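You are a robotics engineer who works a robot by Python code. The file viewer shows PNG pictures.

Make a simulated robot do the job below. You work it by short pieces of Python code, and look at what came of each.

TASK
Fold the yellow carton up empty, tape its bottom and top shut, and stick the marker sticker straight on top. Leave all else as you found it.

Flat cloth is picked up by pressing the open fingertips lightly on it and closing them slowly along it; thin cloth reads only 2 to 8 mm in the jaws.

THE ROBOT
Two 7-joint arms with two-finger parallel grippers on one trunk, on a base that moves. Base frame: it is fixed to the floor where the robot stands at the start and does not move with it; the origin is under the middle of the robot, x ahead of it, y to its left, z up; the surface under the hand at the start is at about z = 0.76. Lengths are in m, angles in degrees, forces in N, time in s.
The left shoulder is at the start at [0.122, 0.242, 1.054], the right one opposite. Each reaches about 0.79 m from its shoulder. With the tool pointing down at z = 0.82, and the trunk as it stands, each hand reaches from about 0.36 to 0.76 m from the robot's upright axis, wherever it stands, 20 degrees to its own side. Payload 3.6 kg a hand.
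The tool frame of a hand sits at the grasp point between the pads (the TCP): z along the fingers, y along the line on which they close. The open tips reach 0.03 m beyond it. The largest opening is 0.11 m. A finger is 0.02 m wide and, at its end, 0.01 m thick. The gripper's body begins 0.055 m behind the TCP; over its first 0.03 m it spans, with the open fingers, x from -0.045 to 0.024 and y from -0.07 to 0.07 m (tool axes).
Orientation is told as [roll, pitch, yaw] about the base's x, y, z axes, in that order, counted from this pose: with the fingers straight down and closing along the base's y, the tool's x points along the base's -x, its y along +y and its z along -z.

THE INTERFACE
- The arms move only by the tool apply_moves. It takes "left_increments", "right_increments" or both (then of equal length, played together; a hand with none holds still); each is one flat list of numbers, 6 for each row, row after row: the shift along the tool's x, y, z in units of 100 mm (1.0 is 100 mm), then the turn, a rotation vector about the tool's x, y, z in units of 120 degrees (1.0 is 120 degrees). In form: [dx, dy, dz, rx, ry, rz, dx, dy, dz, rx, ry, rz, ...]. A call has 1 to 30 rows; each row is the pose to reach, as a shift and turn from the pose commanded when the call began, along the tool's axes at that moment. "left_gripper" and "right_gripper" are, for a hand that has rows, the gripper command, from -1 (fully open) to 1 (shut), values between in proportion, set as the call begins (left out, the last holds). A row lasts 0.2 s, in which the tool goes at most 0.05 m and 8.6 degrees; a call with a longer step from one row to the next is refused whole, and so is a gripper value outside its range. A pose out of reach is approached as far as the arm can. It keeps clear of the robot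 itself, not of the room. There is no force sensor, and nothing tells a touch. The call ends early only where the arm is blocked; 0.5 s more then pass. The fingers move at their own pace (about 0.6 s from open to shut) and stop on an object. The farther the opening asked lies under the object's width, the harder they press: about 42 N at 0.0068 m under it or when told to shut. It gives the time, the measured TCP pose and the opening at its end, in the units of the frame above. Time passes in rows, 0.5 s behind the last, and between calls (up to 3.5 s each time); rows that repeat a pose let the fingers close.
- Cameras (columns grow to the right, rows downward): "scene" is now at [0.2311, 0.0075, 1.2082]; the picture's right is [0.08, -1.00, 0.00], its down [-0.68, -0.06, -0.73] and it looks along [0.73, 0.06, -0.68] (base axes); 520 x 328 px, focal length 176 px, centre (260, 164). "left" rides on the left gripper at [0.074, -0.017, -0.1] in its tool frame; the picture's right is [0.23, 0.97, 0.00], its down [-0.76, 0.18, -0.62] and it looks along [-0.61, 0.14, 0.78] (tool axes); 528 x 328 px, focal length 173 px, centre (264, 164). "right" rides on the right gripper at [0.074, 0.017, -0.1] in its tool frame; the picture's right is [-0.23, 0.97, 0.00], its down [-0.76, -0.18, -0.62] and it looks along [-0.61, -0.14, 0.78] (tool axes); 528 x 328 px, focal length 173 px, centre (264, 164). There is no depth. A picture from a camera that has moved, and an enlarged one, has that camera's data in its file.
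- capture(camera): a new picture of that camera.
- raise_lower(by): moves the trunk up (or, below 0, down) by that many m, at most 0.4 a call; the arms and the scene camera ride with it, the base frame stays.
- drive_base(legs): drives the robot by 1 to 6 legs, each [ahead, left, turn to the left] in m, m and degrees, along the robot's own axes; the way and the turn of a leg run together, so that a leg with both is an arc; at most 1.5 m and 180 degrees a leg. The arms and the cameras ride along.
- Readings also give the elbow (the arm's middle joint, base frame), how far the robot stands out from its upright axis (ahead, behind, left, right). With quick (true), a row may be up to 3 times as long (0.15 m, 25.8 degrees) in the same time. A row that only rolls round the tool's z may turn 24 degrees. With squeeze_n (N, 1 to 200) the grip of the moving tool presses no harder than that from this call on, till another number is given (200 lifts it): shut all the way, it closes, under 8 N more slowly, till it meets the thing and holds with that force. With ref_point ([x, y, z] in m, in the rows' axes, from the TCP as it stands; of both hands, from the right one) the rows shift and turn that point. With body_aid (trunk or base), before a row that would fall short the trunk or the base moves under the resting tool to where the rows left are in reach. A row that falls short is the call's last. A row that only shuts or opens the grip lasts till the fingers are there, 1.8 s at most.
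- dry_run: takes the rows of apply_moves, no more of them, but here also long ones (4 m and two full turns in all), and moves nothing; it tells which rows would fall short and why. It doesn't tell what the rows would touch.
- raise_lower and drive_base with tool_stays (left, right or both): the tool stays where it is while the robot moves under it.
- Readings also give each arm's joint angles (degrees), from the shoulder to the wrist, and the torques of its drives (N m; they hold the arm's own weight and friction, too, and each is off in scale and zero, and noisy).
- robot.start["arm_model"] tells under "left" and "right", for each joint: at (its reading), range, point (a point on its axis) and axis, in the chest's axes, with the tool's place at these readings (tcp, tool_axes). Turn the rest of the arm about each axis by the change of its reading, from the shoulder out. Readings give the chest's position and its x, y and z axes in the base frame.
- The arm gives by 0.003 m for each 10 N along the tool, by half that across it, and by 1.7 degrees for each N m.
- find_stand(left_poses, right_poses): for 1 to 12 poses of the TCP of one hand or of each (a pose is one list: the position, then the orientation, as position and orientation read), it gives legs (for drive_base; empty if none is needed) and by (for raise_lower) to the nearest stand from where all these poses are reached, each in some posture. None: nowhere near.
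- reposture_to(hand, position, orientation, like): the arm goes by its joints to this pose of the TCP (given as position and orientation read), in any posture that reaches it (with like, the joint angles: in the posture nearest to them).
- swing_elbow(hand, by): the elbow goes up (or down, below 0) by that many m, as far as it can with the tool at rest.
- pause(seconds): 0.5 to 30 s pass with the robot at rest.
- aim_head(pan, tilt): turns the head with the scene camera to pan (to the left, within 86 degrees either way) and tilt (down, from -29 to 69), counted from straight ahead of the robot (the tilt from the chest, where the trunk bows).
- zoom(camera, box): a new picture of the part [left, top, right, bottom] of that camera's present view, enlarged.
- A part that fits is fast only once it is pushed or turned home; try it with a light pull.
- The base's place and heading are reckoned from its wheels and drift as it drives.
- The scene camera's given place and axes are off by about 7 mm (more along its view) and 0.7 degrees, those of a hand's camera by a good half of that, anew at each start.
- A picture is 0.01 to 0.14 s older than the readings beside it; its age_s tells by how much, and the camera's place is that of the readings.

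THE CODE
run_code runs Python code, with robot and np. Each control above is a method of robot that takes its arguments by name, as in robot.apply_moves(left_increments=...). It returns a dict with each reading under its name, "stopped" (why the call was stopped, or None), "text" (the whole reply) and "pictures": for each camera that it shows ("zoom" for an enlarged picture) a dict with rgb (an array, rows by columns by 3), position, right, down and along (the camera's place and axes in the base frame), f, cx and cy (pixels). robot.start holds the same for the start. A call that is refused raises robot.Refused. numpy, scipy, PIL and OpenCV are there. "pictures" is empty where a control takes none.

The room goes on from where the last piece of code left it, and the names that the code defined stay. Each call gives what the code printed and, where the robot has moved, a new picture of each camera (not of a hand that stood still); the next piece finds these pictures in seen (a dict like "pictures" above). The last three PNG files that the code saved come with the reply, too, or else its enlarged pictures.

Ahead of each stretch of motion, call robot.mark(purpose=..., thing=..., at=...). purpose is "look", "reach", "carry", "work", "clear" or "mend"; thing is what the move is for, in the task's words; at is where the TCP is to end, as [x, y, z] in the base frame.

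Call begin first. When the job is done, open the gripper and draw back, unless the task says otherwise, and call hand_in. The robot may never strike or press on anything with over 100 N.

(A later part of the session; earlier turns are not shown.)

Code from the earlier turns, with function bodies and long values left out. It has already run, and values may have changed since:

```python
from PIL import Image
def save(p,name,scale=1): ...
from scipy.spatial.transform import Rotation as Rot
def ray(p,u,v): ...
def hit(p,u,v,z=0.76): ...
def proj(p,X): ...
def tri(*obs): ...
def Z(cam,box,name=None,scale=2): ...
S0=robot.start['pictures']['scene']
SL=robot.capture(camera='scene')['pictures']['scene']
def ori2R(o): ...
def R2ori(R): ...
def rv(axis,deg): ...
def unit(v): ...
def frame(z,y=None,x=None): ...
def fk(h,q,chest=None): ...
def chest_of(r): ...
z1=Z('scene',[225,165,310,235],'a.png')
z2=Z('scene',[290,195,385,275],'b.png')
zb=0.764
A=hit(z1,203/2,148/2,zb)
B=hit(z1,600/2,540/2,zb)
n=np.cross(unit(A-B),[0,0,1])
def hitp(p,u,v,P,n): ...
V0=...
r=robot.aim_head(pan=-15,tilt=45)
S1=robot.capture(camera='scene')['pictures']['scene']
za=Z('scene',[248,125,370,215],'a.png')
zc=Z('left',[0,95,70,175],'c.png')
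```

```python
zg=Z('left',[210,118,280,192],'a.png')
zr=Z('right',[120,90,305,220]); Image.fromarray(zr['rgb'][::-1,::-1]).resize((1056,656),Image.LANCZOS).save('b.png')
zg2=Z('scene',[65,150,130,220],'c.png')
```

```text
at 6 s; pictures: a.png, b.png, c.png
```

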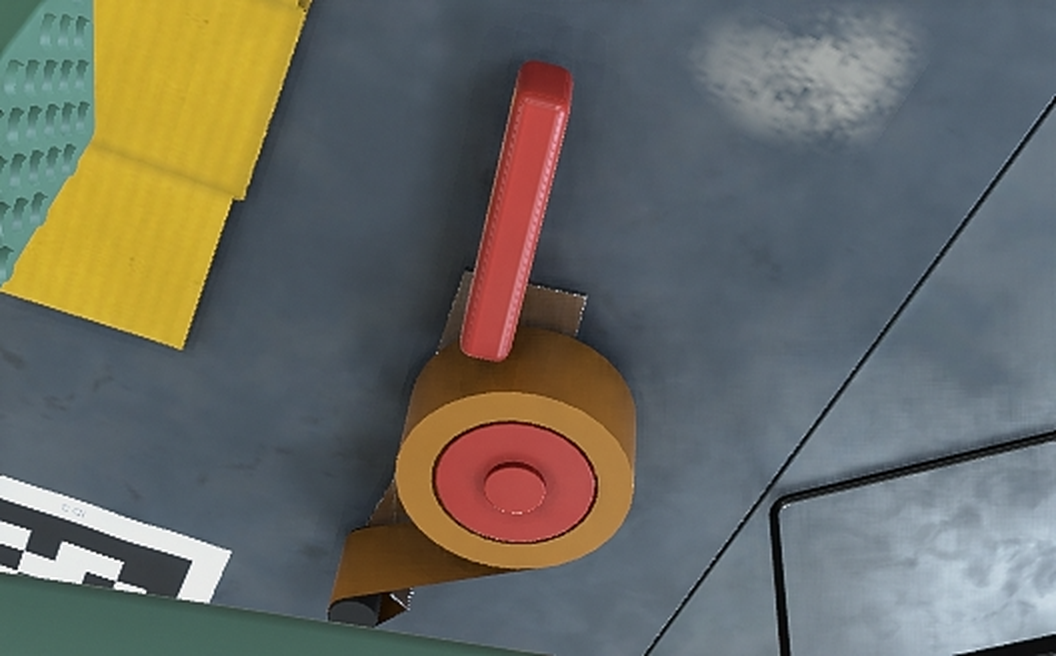

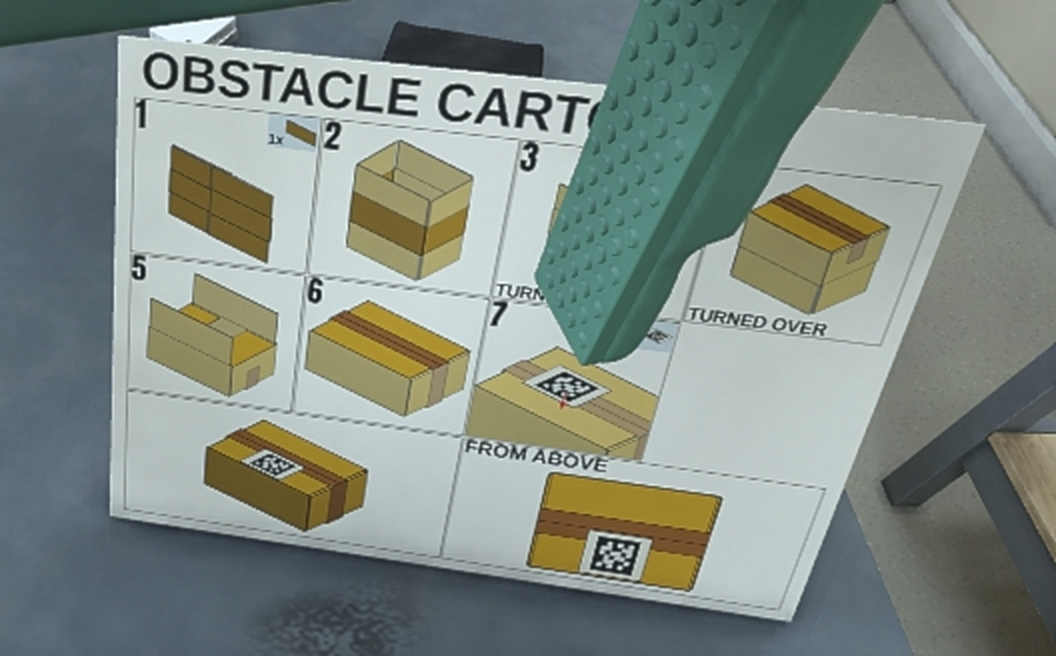

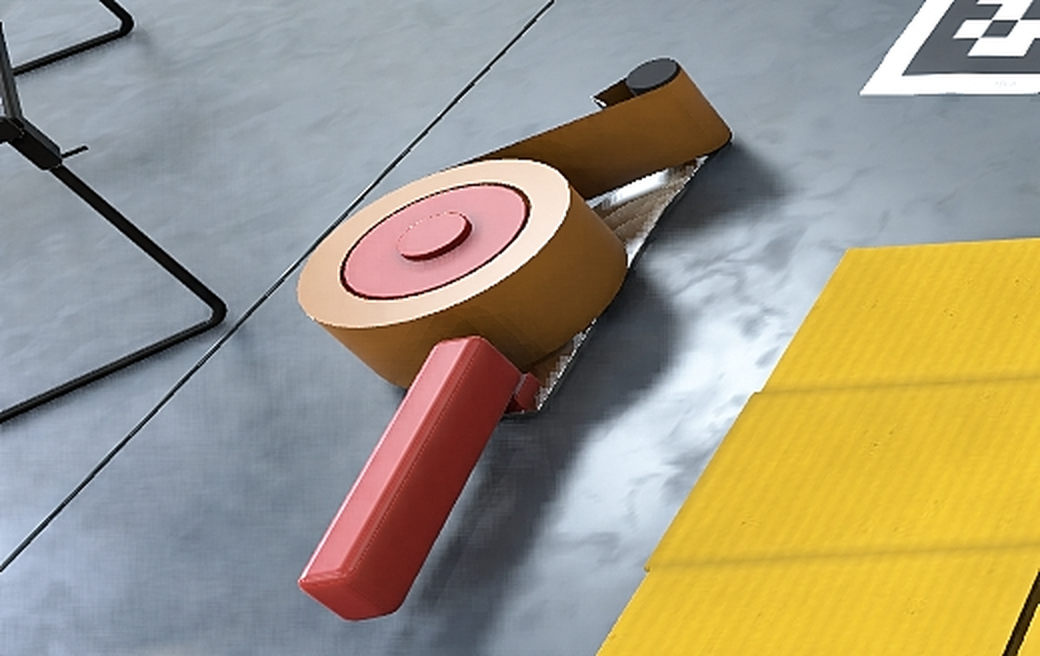

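```python
def o(p,u,v,s=2): return (p,u/s,v/s)
g0=V0['gun']
print('hub',tri(o(g0,476,225),o(zg,515,490),o(zg2,434,234)))
print('roller top',tri(o(g0,759,194),o(zg,352,613),o(zg2,652,77)))
print('blade top',tri(o(g0,692,189),o(zg,409,609),o(zg2,592,98)))
print('plate corner',tri(o(g0,427,462),o(zg,466,270),o(zg2,541,410)))
print('handle end top',tri(o(g0,168,468),o(zg,544,100),o(zg2,326,581)))
print('handle front top',tri(o(g0,415,337),o(zg,484,358),o(zg2,464,339)))
print('carton far left',tri(o(g0,798,486),o(zg,183,349),o(zg2,847,248)))
print('carton fold far',tri(o(g0,607,569),o(zg,245,199),o(zg2,751,393)))
print('board BL',tri(o(za,90,549),o(zc,166,36),(zr,(1056-110)/2,(656-515)/2)))
print('board BR',tri(o(za,824,626),(zr,(1056-788)/2,(656-620)/2),(S0,482,268)))
print('board TR',tri(o(za,937,96),(zr,(1056-984)/2,(656-126)/2)))
print('board TL',tri((S0,334,96.5),(zr,(1056-119)/2,(656-37)/2)))
d0=V0['disp']
print('disp near left top',tri(o(d0,612,358),o(zc,58,308)))
print('disp near left bot',tri(o(d0,468,492),o(zc,248,229)))
print('disp far left top',tri(o(d0,686,212),o(zc,148,501)))
print('sticker far left',tri(o(d0,739,289),o(zc,55,421)))
V1={'carton':Z('scene',[90,165,232,240],'a.png'),'cartonL':Z('left',[50,10,235,165],'b.png'),'cartonR':Z('right',[320,65,510,170],'c.png')}
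```

```text
hub (array([0.8305, 0.5803, 0.8245]), [0.0021, 0.0004, 0.0023])
roller top (array([0.9291, 0.5167, 0.8216]), [0.0023, 0.0004, 0.0022])
blade top (array([0.9217, 0.5433, 0.8193]), [0.0033, 0.0009, 0.0027])
plate corner (array([0.7562, 0.5419, 0.7694]), [0.0025, 0.0004, 0.0026])
handle end top (array([0.6456, 0.5605, 0.8106]), [0.0004, 0.001, 0.0014])
handle front top (array([0.7703, 0.5566, 0.8101]), [0.0038, 0.0007, 0.0031])
carton far left (array([0.8237, 0.4231, 0.7749]), [0.003, 0.0008, 0.0024])
carton fold far (array([0.7389, 0.4461, 0.7731]), [0.0021, 0.0004, 0.002])
board BL (array([ 0.6023, -0.0878,  0.7892]), [0.0506, 0.0954, 0.045])
board BR (array([ 0.4032, -0.4829,  0.7629]), [0.002, 0.0013, 0.0009])
board TR (array([ 0.5314, -0.5228,  1.0362]), [0.0042, 0.0042])
board TL (array([ 0.7109, -0.1485,  1.0217]), [0.0022, 0.0022])
disp near left top (array([ 0.8083, -0.1741,  0.8435]), [0.0032, 0.0032])
disp near left bot (array([ 0.8082, -0.1736,  0.775 ]), [0.0028, 0.0028])
disp far left top (array([ 0.9097, -0.2005,  0.8426]), [0.0033, 0.0033])
sticker far left (array([ 0.8672, -0.2062,  0.8461]), [0.0032, 0.0032])
at 6 s; pictures: a.png, b.png, c.png
```

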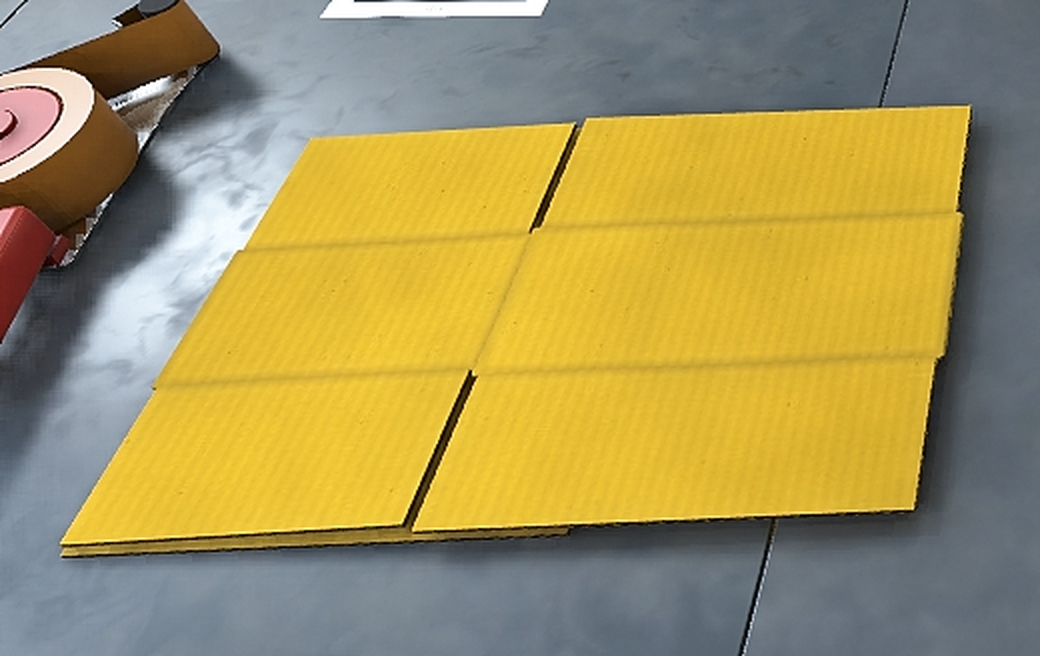

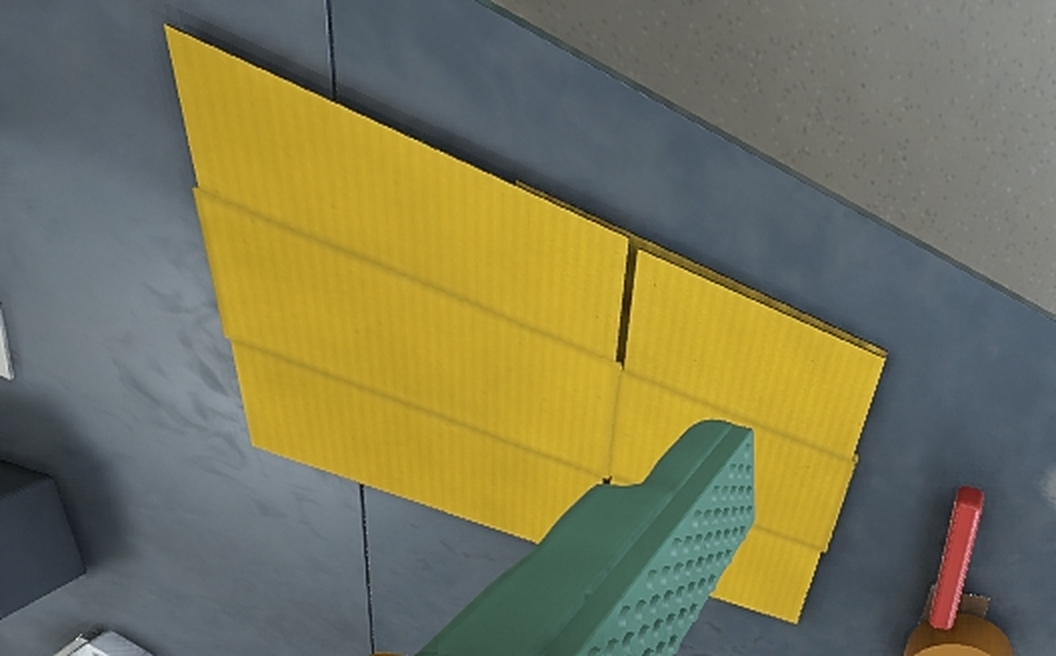

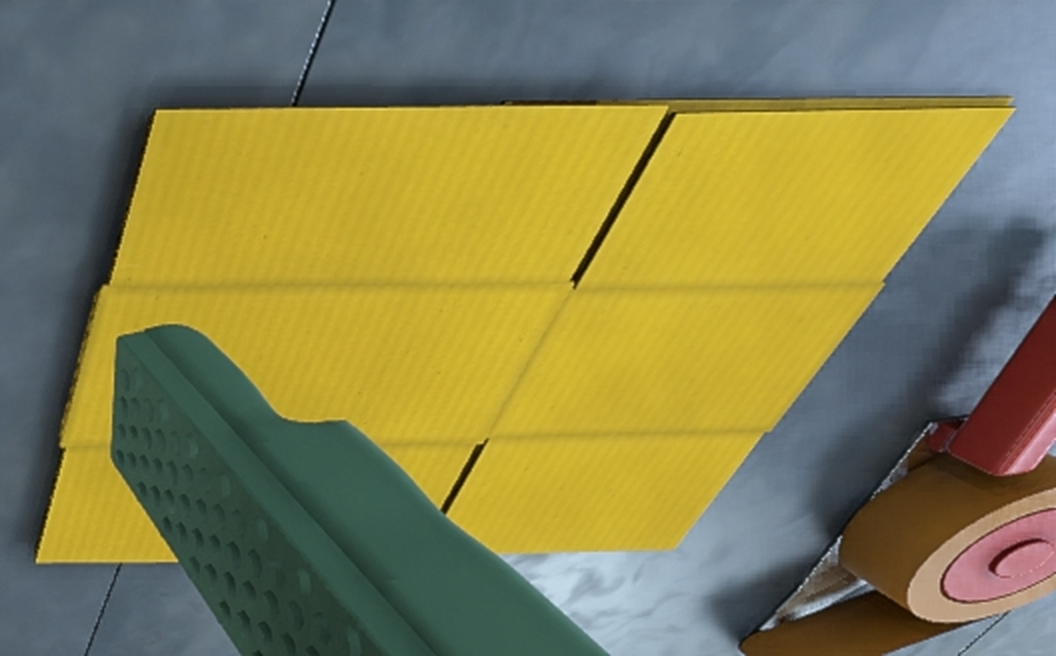

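```python
fL1=Z('left',[160,100,215,160],'a.png'); fL2=Z('left',[305,130,360,190],'b.png')
save(V0['carton'],'c.png',2)
```

```text
at 6 s; pictures: a.png, b.png, c.png
```

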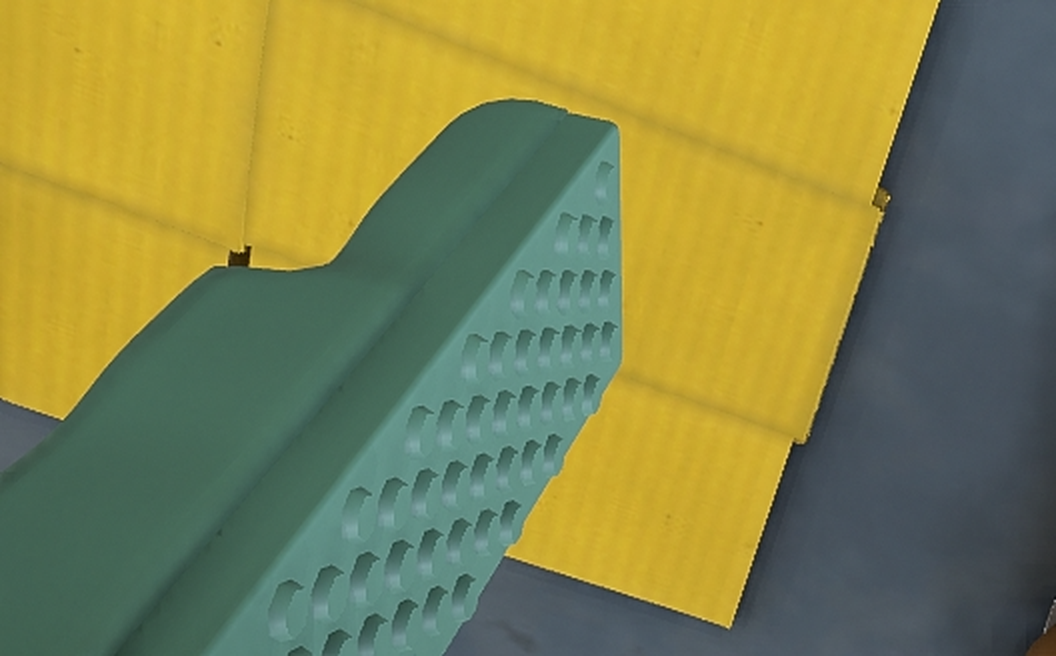

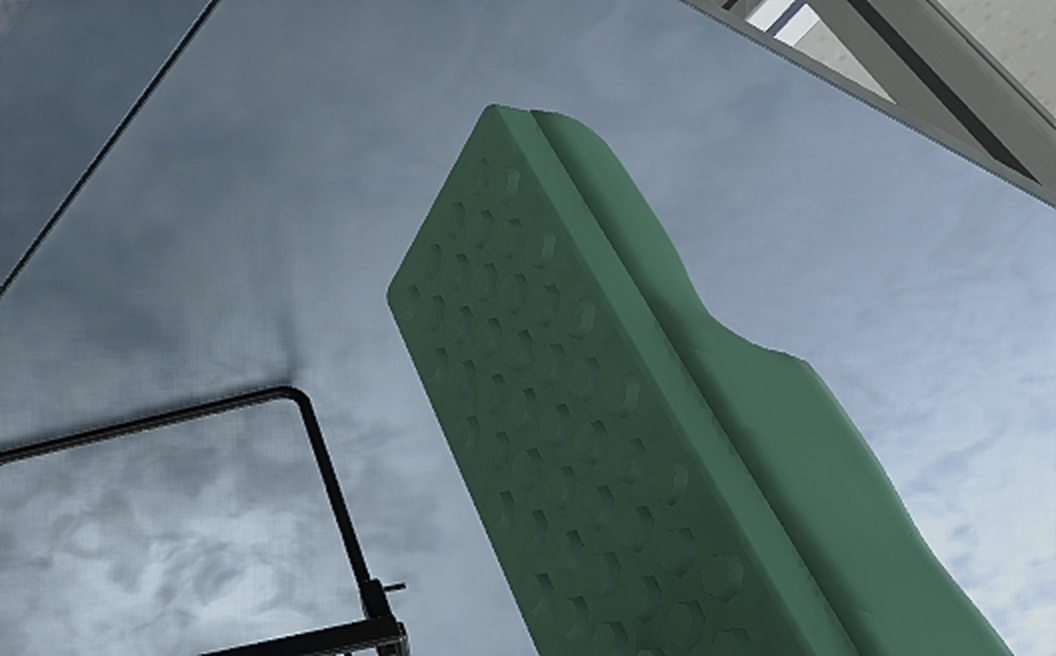

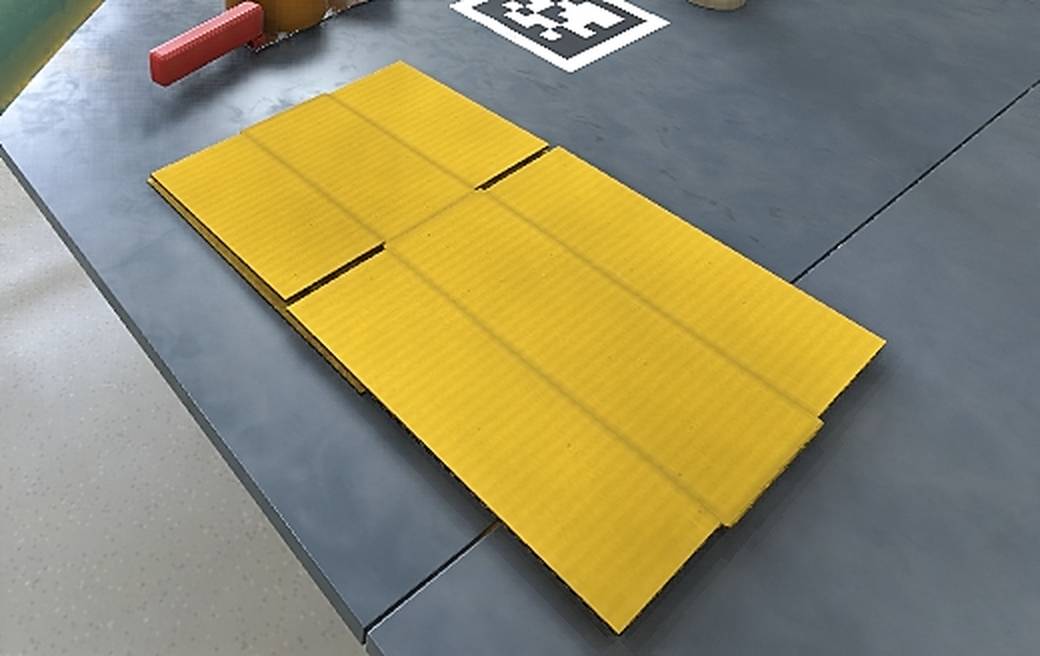

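```python
fR1=Z('right',[170,138,225,198],'a.png'); fR2=Z('right',[325,108,380,168],'b.png')
fS=Z('scene',[245,100,345,165],'c.png')
cur=robot.capture(camera='scene'); print(cur['text'])
```

```text
taken
at 6 s; pictures: a.png, b.png, c.png
```

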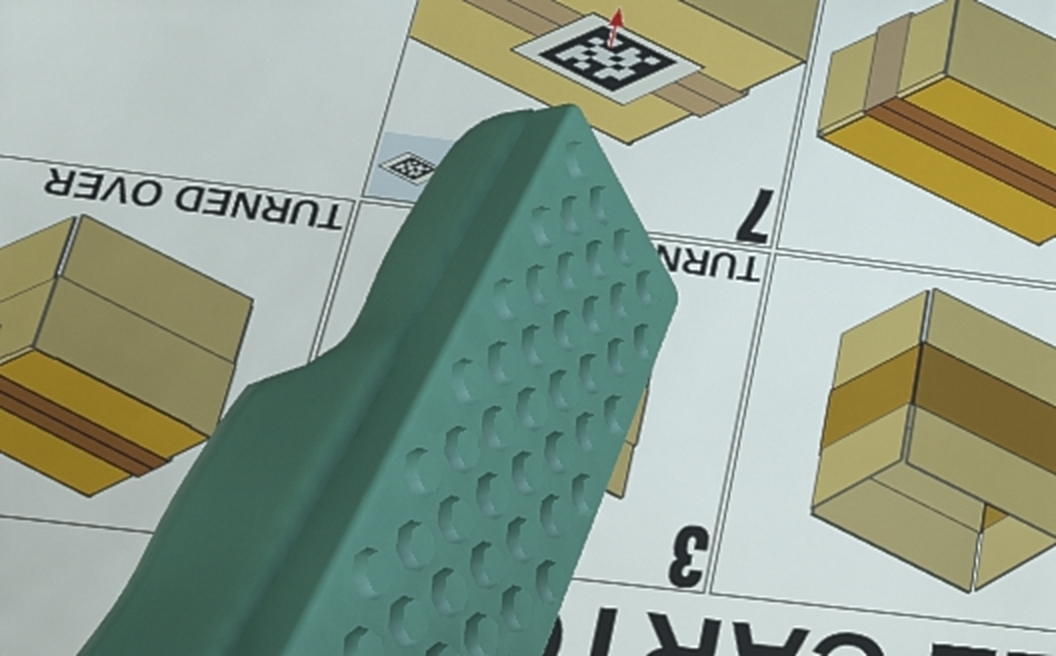

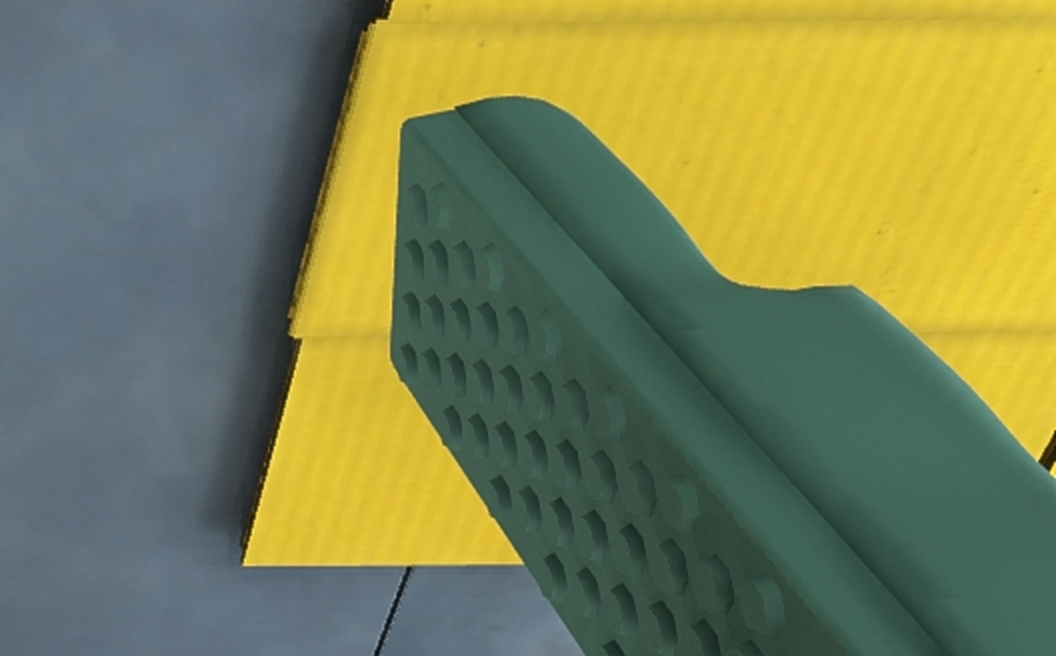

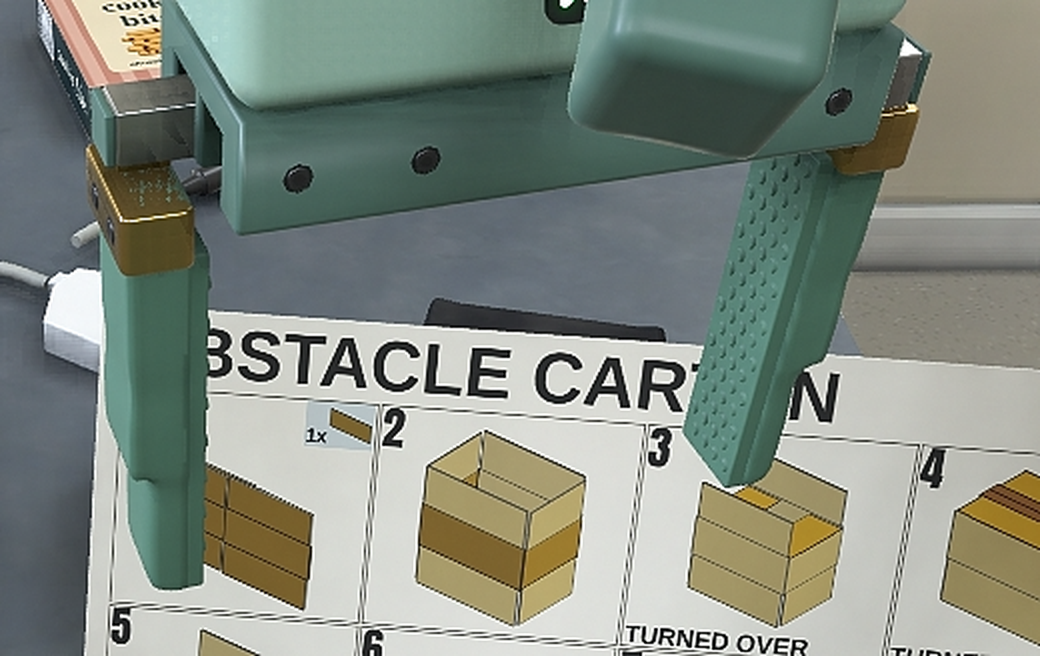

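```python
from scipy.optimize import least_squares
last=r
def tp(r,h): return np.array(r[h+'_position']),ori2R(r[h+'_orientation'])
PL,RL=tp(r,'left');PR,RR=tp(r,'right')
c0=V0['carton'];c1=V1['carton'];cl=V1['cartonL'];cr=V1['cartonR']
OBS=[] # cam,pic,id,u,v
def add(id,*ob):
    for cam,p,u,v in ob: OBS.append((cam,p,id,u/2,v/2))
s,l,rr='scene','left','right'
add('Cnr',(s,c0,618,633),(s,c1,914,510),(l,cl,165,24),(rr,cr,156,110))
add('Cfr',(s,c0,886,342),(s,c1,971,105),(l,cl,253,446),(rr,cr,36,563))
add('Cnl',(s,c0,287,307),(s,c1,413,531),(l,cl,629,239),(rr,cr,668,106))
add('Anr',(s,c0,285,298),(s,c1,404,524),(l,cl,638,250),(rr,cr,676,114))
add('Anl',(s,c0,152,174),(s,c1,62,543),(l,cl,885,358),(rr,cr,1015,108))
add('Afl',(s,c0,401,60),(s,c1,311,138),(l,cl,798,624),(rr,cr,675,550))
add('Afr',(s,c0,547,145),(s,c1,574,123))
add('Cfl',(s,c0,557,146),(s,c1,586,118))
add('Dnr',(s,c0,360,390),(s,c1,568,531),(l,cl,516,182),(rr,cr,502,102))
add('LfoldF',(s,c0,325,94),(s,c1,238,251),(l,cl,826,551),(rr,cr,769,432))
add('RfoldN',(s,c0,730,526),(s,c1,944,356),(l,cl,193,187),(rr,cr,101,286))
add('RfoldF',(s,c0,823,421),(s,c1,963,212),(l,cl,224,337),(rr,cr,62,446))
add('hub',(s,g0,476,225),(l,zg,515,490),(s,zg2,434,234),(rr,cr,1023,558))
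add('roller',(s,g0,759,194),(l,zg,352,613),(s,zg2,652,77))
add('blade',(s,g0,692,189),(l,zg,409,609),(s,zg2,592,98))
add('plate',(s,g0,427,462),(l,zg,466,270),(s,zg2,541,410))
add('bBL',(s,za,90,549),(rr,zr,1056-110,656-515),(s,SL,819,576))
add('bBR',(s,za,824,626),(rr,zr,1056-788,656-620))
add('bTR',(s,za,937,96),(rr,zr,1056-984,656-126))
add('dNT',(s,d0,612,358),(l,zc,58,308));add('dNB',(s,d0,468,492),(l,zc,248,229));add('dFT',(s,d0,686,212),(l,zc,148,501));add('stk',(s,d0,739,289),(l,zc,55,421))
KN=[]
for cam,p,P,R,loc,u,v in [(l,fL1,PL,RL,[.01,-.055,.03],619,121),(l,fL1,PL,RL,[-.01,-.055,.03],622,362),(l,fL2,PL,RL,[.01,.055,.03],491,101),(l,fL2,PL,RL,[-.01,.055,.03],385,296),
    (rr,fR1,PR,RR,[.01,-.055,.03],576,101),(rr,fR1,PR,RR,[-.01,-.055,.03],680,297),(rr,fR2,PR,RR,[.01,.055,.03],402,119),(rr,fR2,PR,RR,[-.01,.055,.03],390,360),
    (s,fS,PR,RR,[.01,-.055,.03],728,487),(s,fS,PR,RR,[-.01,-.055,.03],683,436),(s,fS,PR,RR,[.01,.055,.03],203,586)]:
    KN.append((cam,p,P+R@np.array(loc),u/2,v/2)); print(cam,proj(p,P+R@np.array(loc))*2,u,v)
def corr(p,x):
    C=np.array([p['right'],p['down'],p['along']]).T
    U,_,Vt=np.linalg.svd(C);C=U@Vt
    C2=C@Rot.from_rotvec(x[3:]).as_matrix()
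    q=dict(p);q['position']=np.array(p['position'])+C@x[:3];q['right'],q['down'],q['along']=C2.T
    return q
def bundle():
    ids=sorted(set(o_[2] for o_ in OBS)); ci={'scene':0,'left':1,'right':2}
    X0=[tri(*[(p,u,v) for c,p,i,u,v in OBS if i==id])[0] for id in ids]
    def res(x):
        out=[]
        for c,p,i,u,v in OBS:
            k=ids.index(i); out+=list((proj(corr(p,x[6*ci[c]:6*ci[c]+6]),x[18+3*k:21+3*k])-[u,v])/max(1,p['f']*0.0012))
        for c,p,X,u,v in KN:
            dist=np.linalg.norm(X-p['position'])
            out+=list((proj(corr(p,x[6*ci[c]:6*ci[c]+6]),X)-[u,v])/(p['f']*0.0008/dist))
        for c,sg in [(0,1),(1,.6),(2,.6)]:
            out+=list(x[6*c:6*c+3]/(0.005*sg))+list(x[6*c+3:6*c+6]/(0.008*sg))
        return np.array(out)
    so=least_squares(res,np.r_[np.zeros(18),np.ravel(X0)],loss='soft_l1',x_scale=0.01)
    return {c:so.x[6*k:6*k+6] for c,k in ci.items()},{i:so.x[18+3*k:21+3*k] for k,i in enumerate(ids)},res(so.x)
CAL,PT,rs=bundle(); print(CAL); print(np.sqrt(np.mean(rs**2)),np.abs(rs).max())
for k,v in PT.items(): print(k,v)
```

```text
left [644.0808 151.995 ] 619 121
left [644.7331 394.9467] 622 362
left [488.7876 129.7616] 491 101
left [382.279  326.4604] 385 296
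right [528.7939  44.3991] 576 101
right [637.6236 242.8969] 680 297
right [282.5433  64.7698] 402 119
right [281.1387 310.4403] 390 360
scene [751.3221 493.6987] 728 487
scene [705.2676 434.1372] 683 436
scene [229.3175 591.5179] 203 586
{'scene': array([ 0.0022,  0.0028, -0.004 ,  0.0043,  0.0036,  0.0007]), 'left': array([ 0.0002,  0.0012,  0.0022, -0.0056,  0.0029,  0.0048]), 'right': array([-0.0056, -0.0039,  0.0052,  0.0054, -0.0001, -0.0018])}
0.46464970622727547 1.8977421568800001
Afl [0.8351 0.425  0.768 ]
Afr [0.8087 0.2605 0.7631]
Anl [0.5661 0.4829 0.7685]
Anr [0.5291 0.3142 0.7736]
Cfl [0.8064 0.2512 0.7678]
Cfr [ 0.7454 -0.0002  0.7736]
Cnl [0.524  0.3089 0.7735]
Cnr [0.4689 0.0611 0.7731]
Dnr [0.5084 0.2365 0.7633]
LfoldF [0.7472 0.4476 0.7665]
RfoldF [0.656  0.0159 0.774 ]
RfoldN [0.5567 0.0372 0.7726]
bBL [ 0.5543 -0.0952  0.7686]
bBR [ 0.3995 -0.4865  0.7619]
bTR [ 0.5343 -0.5363  1.0274]
blade [0.9325 0.5456 0.815 ]
dFT [ 0.9236 -0.2123  0.8332]
dNB [ 0.8213 -0.185   0.763 ]
dNT [ 0.8204 -0.1852  0.8335]
hub [0.8407 0.5834 0.8189]
plate [0.7654 0.5451 0.7632]
roller [0.9401 0.5187 0.817 ]
stk [ 0.8804 -0.2182  0.8363]
at 6 s; pictures: none, as the robot has not moved
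```

```python
def C(p,cam): return corr(p,CAL[cam])
def Z(cam,box,name=None,scale=2):
    p=C(robot.zoom(camera=cam,box=box)['pictures']['zoom'],cam)
    if name: save(p,name,scale)
    return p
def cap(cam,name=None,scale=2):
    p=C(robot.capture(camera=cam)['pictures'][cam],cam)
    if name: save(p,name,scale)
    return p
Image.fromarray(S0['rgb'][0:170,0:170]).resize((850,850),Image.LANCZOS).save('a.png')
Image.fromarray(S1['rgb'][70:240,0:170]).resize((850,850),Image.LANCZOS).save('b.png')
```

```text
at 6 s; pictures: a.png, b.png
```

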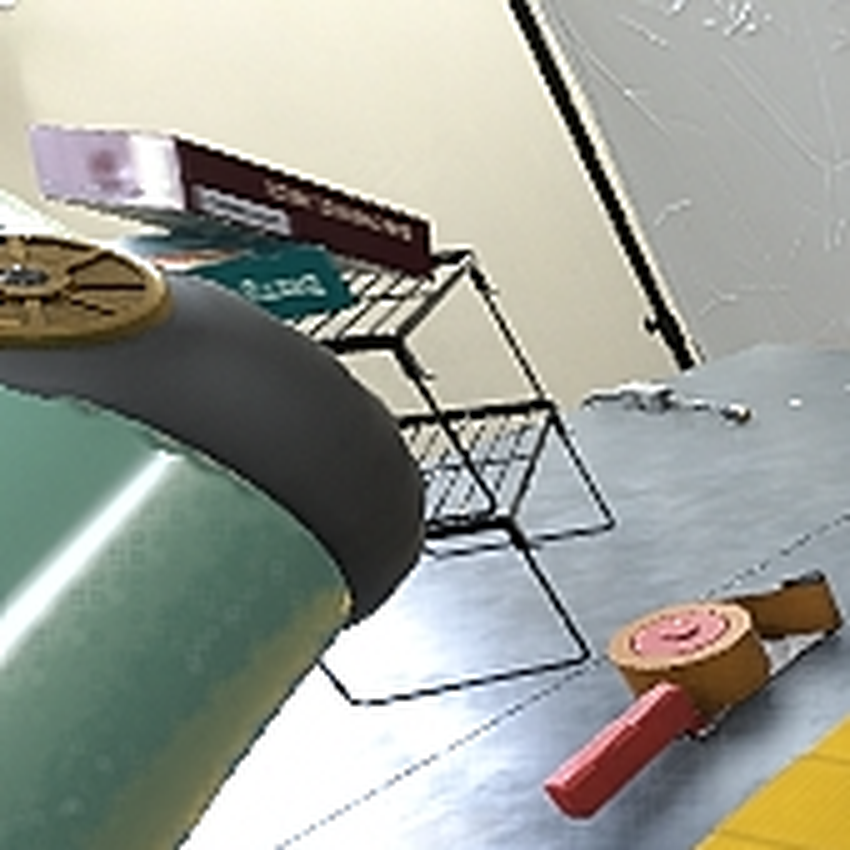

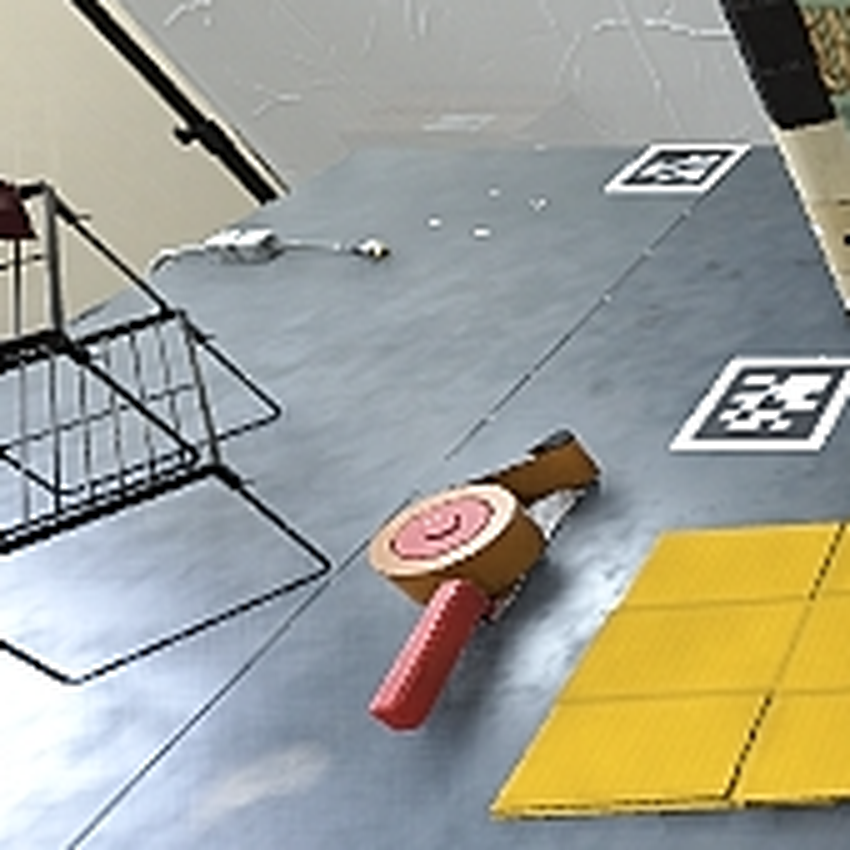

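```python
S0c=C(S0,'scene');S1c=C(S1,'scene')
print('rack top near',tri((S0c,397/5,343/5),(S1c,60/5,70+341/5)),'top far',tri((S0c,470/5,254/5),(S1c,47/5,70+186/5)))
print('feet',hit(S0c,588/5,657/5),hit(S0c,358/5,702/5),hit(S0c,613/5,523/5))
robot.mark(purpose='reach',thing='yellow carton',at=[0.47,0.11,1.207])
r=robot.drive_base(legs=[[0.088,0.346,-11.8]]); print(r['text'])
r=robot.aim_head(pan=0,tilt=50); last=r
S2=cap('scene','a.png')
```

```text
rack top near (array([0.8627, 0.7028, 1.0311]), [0.0015, 0.0015]) top far (array([1.1411, 0.8709, 1.0343]), [0.0006, 0.0006])
feet [0.8792 0.7261 0.76  ] [0.7937 0.8776 0.76  ] [1.1573 0.8919 0.76  ]
time: 8.7
left_position: [0.6775, 0.8094, 1.2359]
left_orientation: [-0.1, -0.4, -12.0]
left_width: 0.11
left_joint angles: [102.4, 10.0, 65.5, 66.1, 30.4, 151.1, 40.4]
left_joint torques: [17.04, -0.93, -8.35, 0.19, -0.02, -0.05, -0.03]
left_elbow: [0.5382, 0.5824, 1.3071]
right_position: [0.47, 0.1112, 1.2073]
right_orientation: [-0.1, 0.0, -12.0]
right_width: 0.1099
right_joint angles: [121.3, 40.6, -93.9, 115.8, -104.4, 114.5, -142.6]
right_joint torques: [12.58, -2.04, 5.72, -2.99, -0.03, -0.09, 0.0]
right_elbow: [0.317, -0.1309, 1.3698]
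trunk travel left (down, up): [-0.374, 0.389]
robot x, y, heading: [0.1254, 0.3381, -11.7]
stands out: [0.498, 0.297, 0.643, 0.485]
chest position: [0.1594, 0.3341, 1.2605]
chest axes: [[0.9743, -0.2062, -0.0902], [0.207, 0.9783, -0.0007], [0.0884, -0.018, 0.9959]]
head pan, tilt: [-15.0, 45.0]
at 10 s; pictures: scene, right, left, a.png
```

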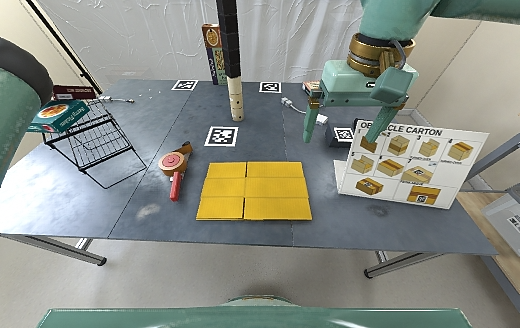

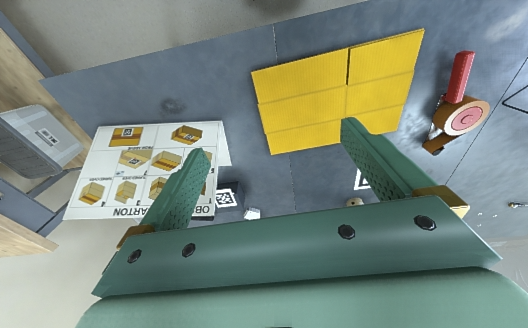

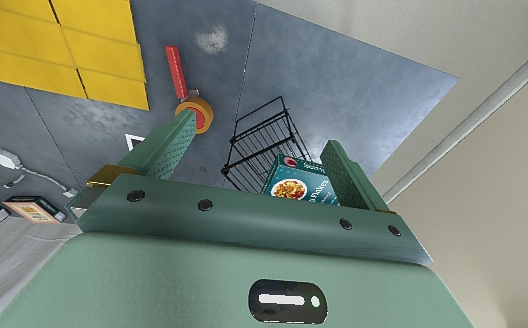

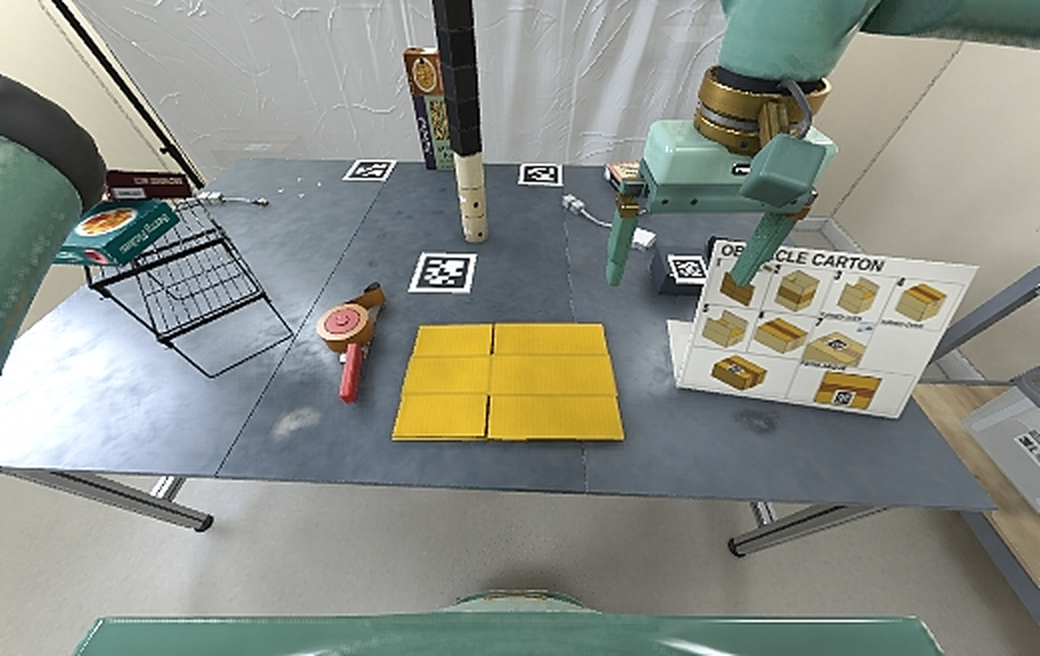

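```python
k1=Z('scene',[190,152,320,230],'a.png')
k2=Z('scene',[318,110,378,160],'b.png')
k3=Z('scene',[150,135,210,205],'c.png')
for n in ['Anl','Afl','Cnr','Cfr','LfoldF','RfoldN','RfoldF','Cnl']: print(n,proj(k1,PT[n])*2)
```

```text
Anl [ 58.8903 549.148 ]
Afl [166.1972 104.2275]
Cnr [985.5027 560.6898]
Cfr [896.3181  97.9774]
LfoldF [130.4898 230.0499]
RfoldN [960.087  387.0176]
RfoldF [927.1404 222.1106]
Cnl [438.8776 555.2461]
at 10 s; pictures: a.png, b.png, c.png
```

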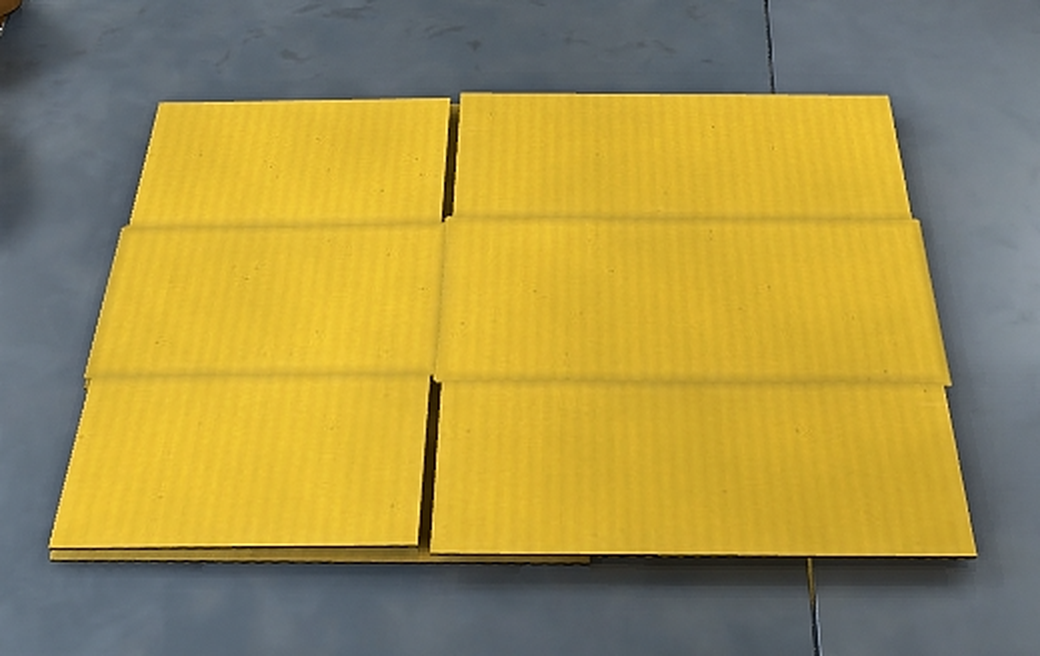

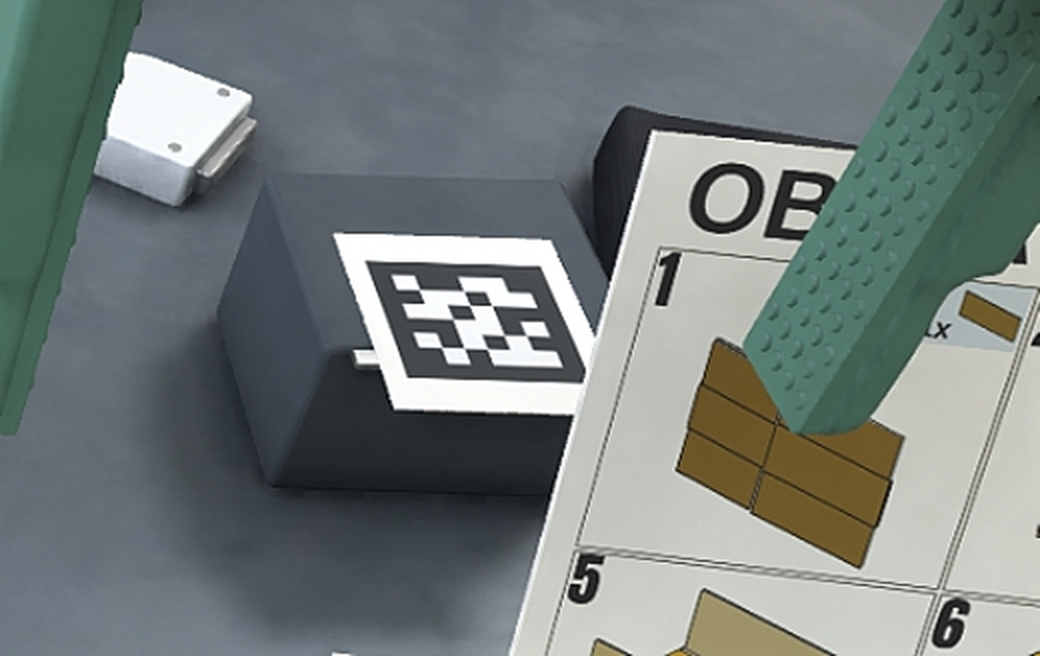

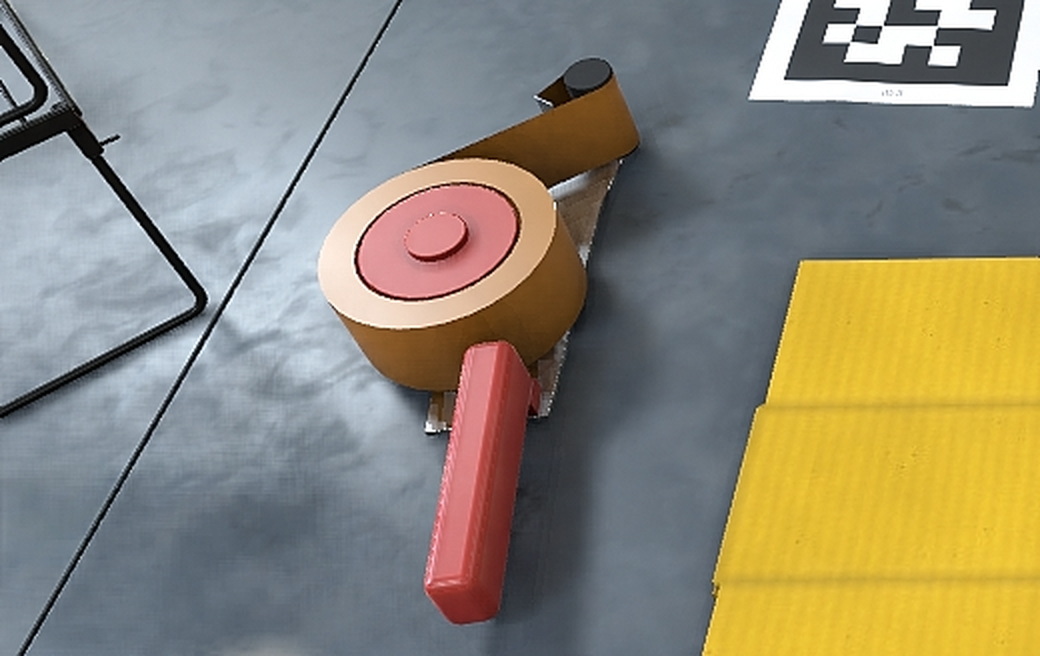

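```python
k4=Z('right',[410,42,500,162],'a.png')
k5=Z('right',[200,165,262,220],'b.png')
k6=Z('left',[150,38,225,140],'c.png')
```

```text
at 10 s; pictures: a.png, b.png, c.png
```

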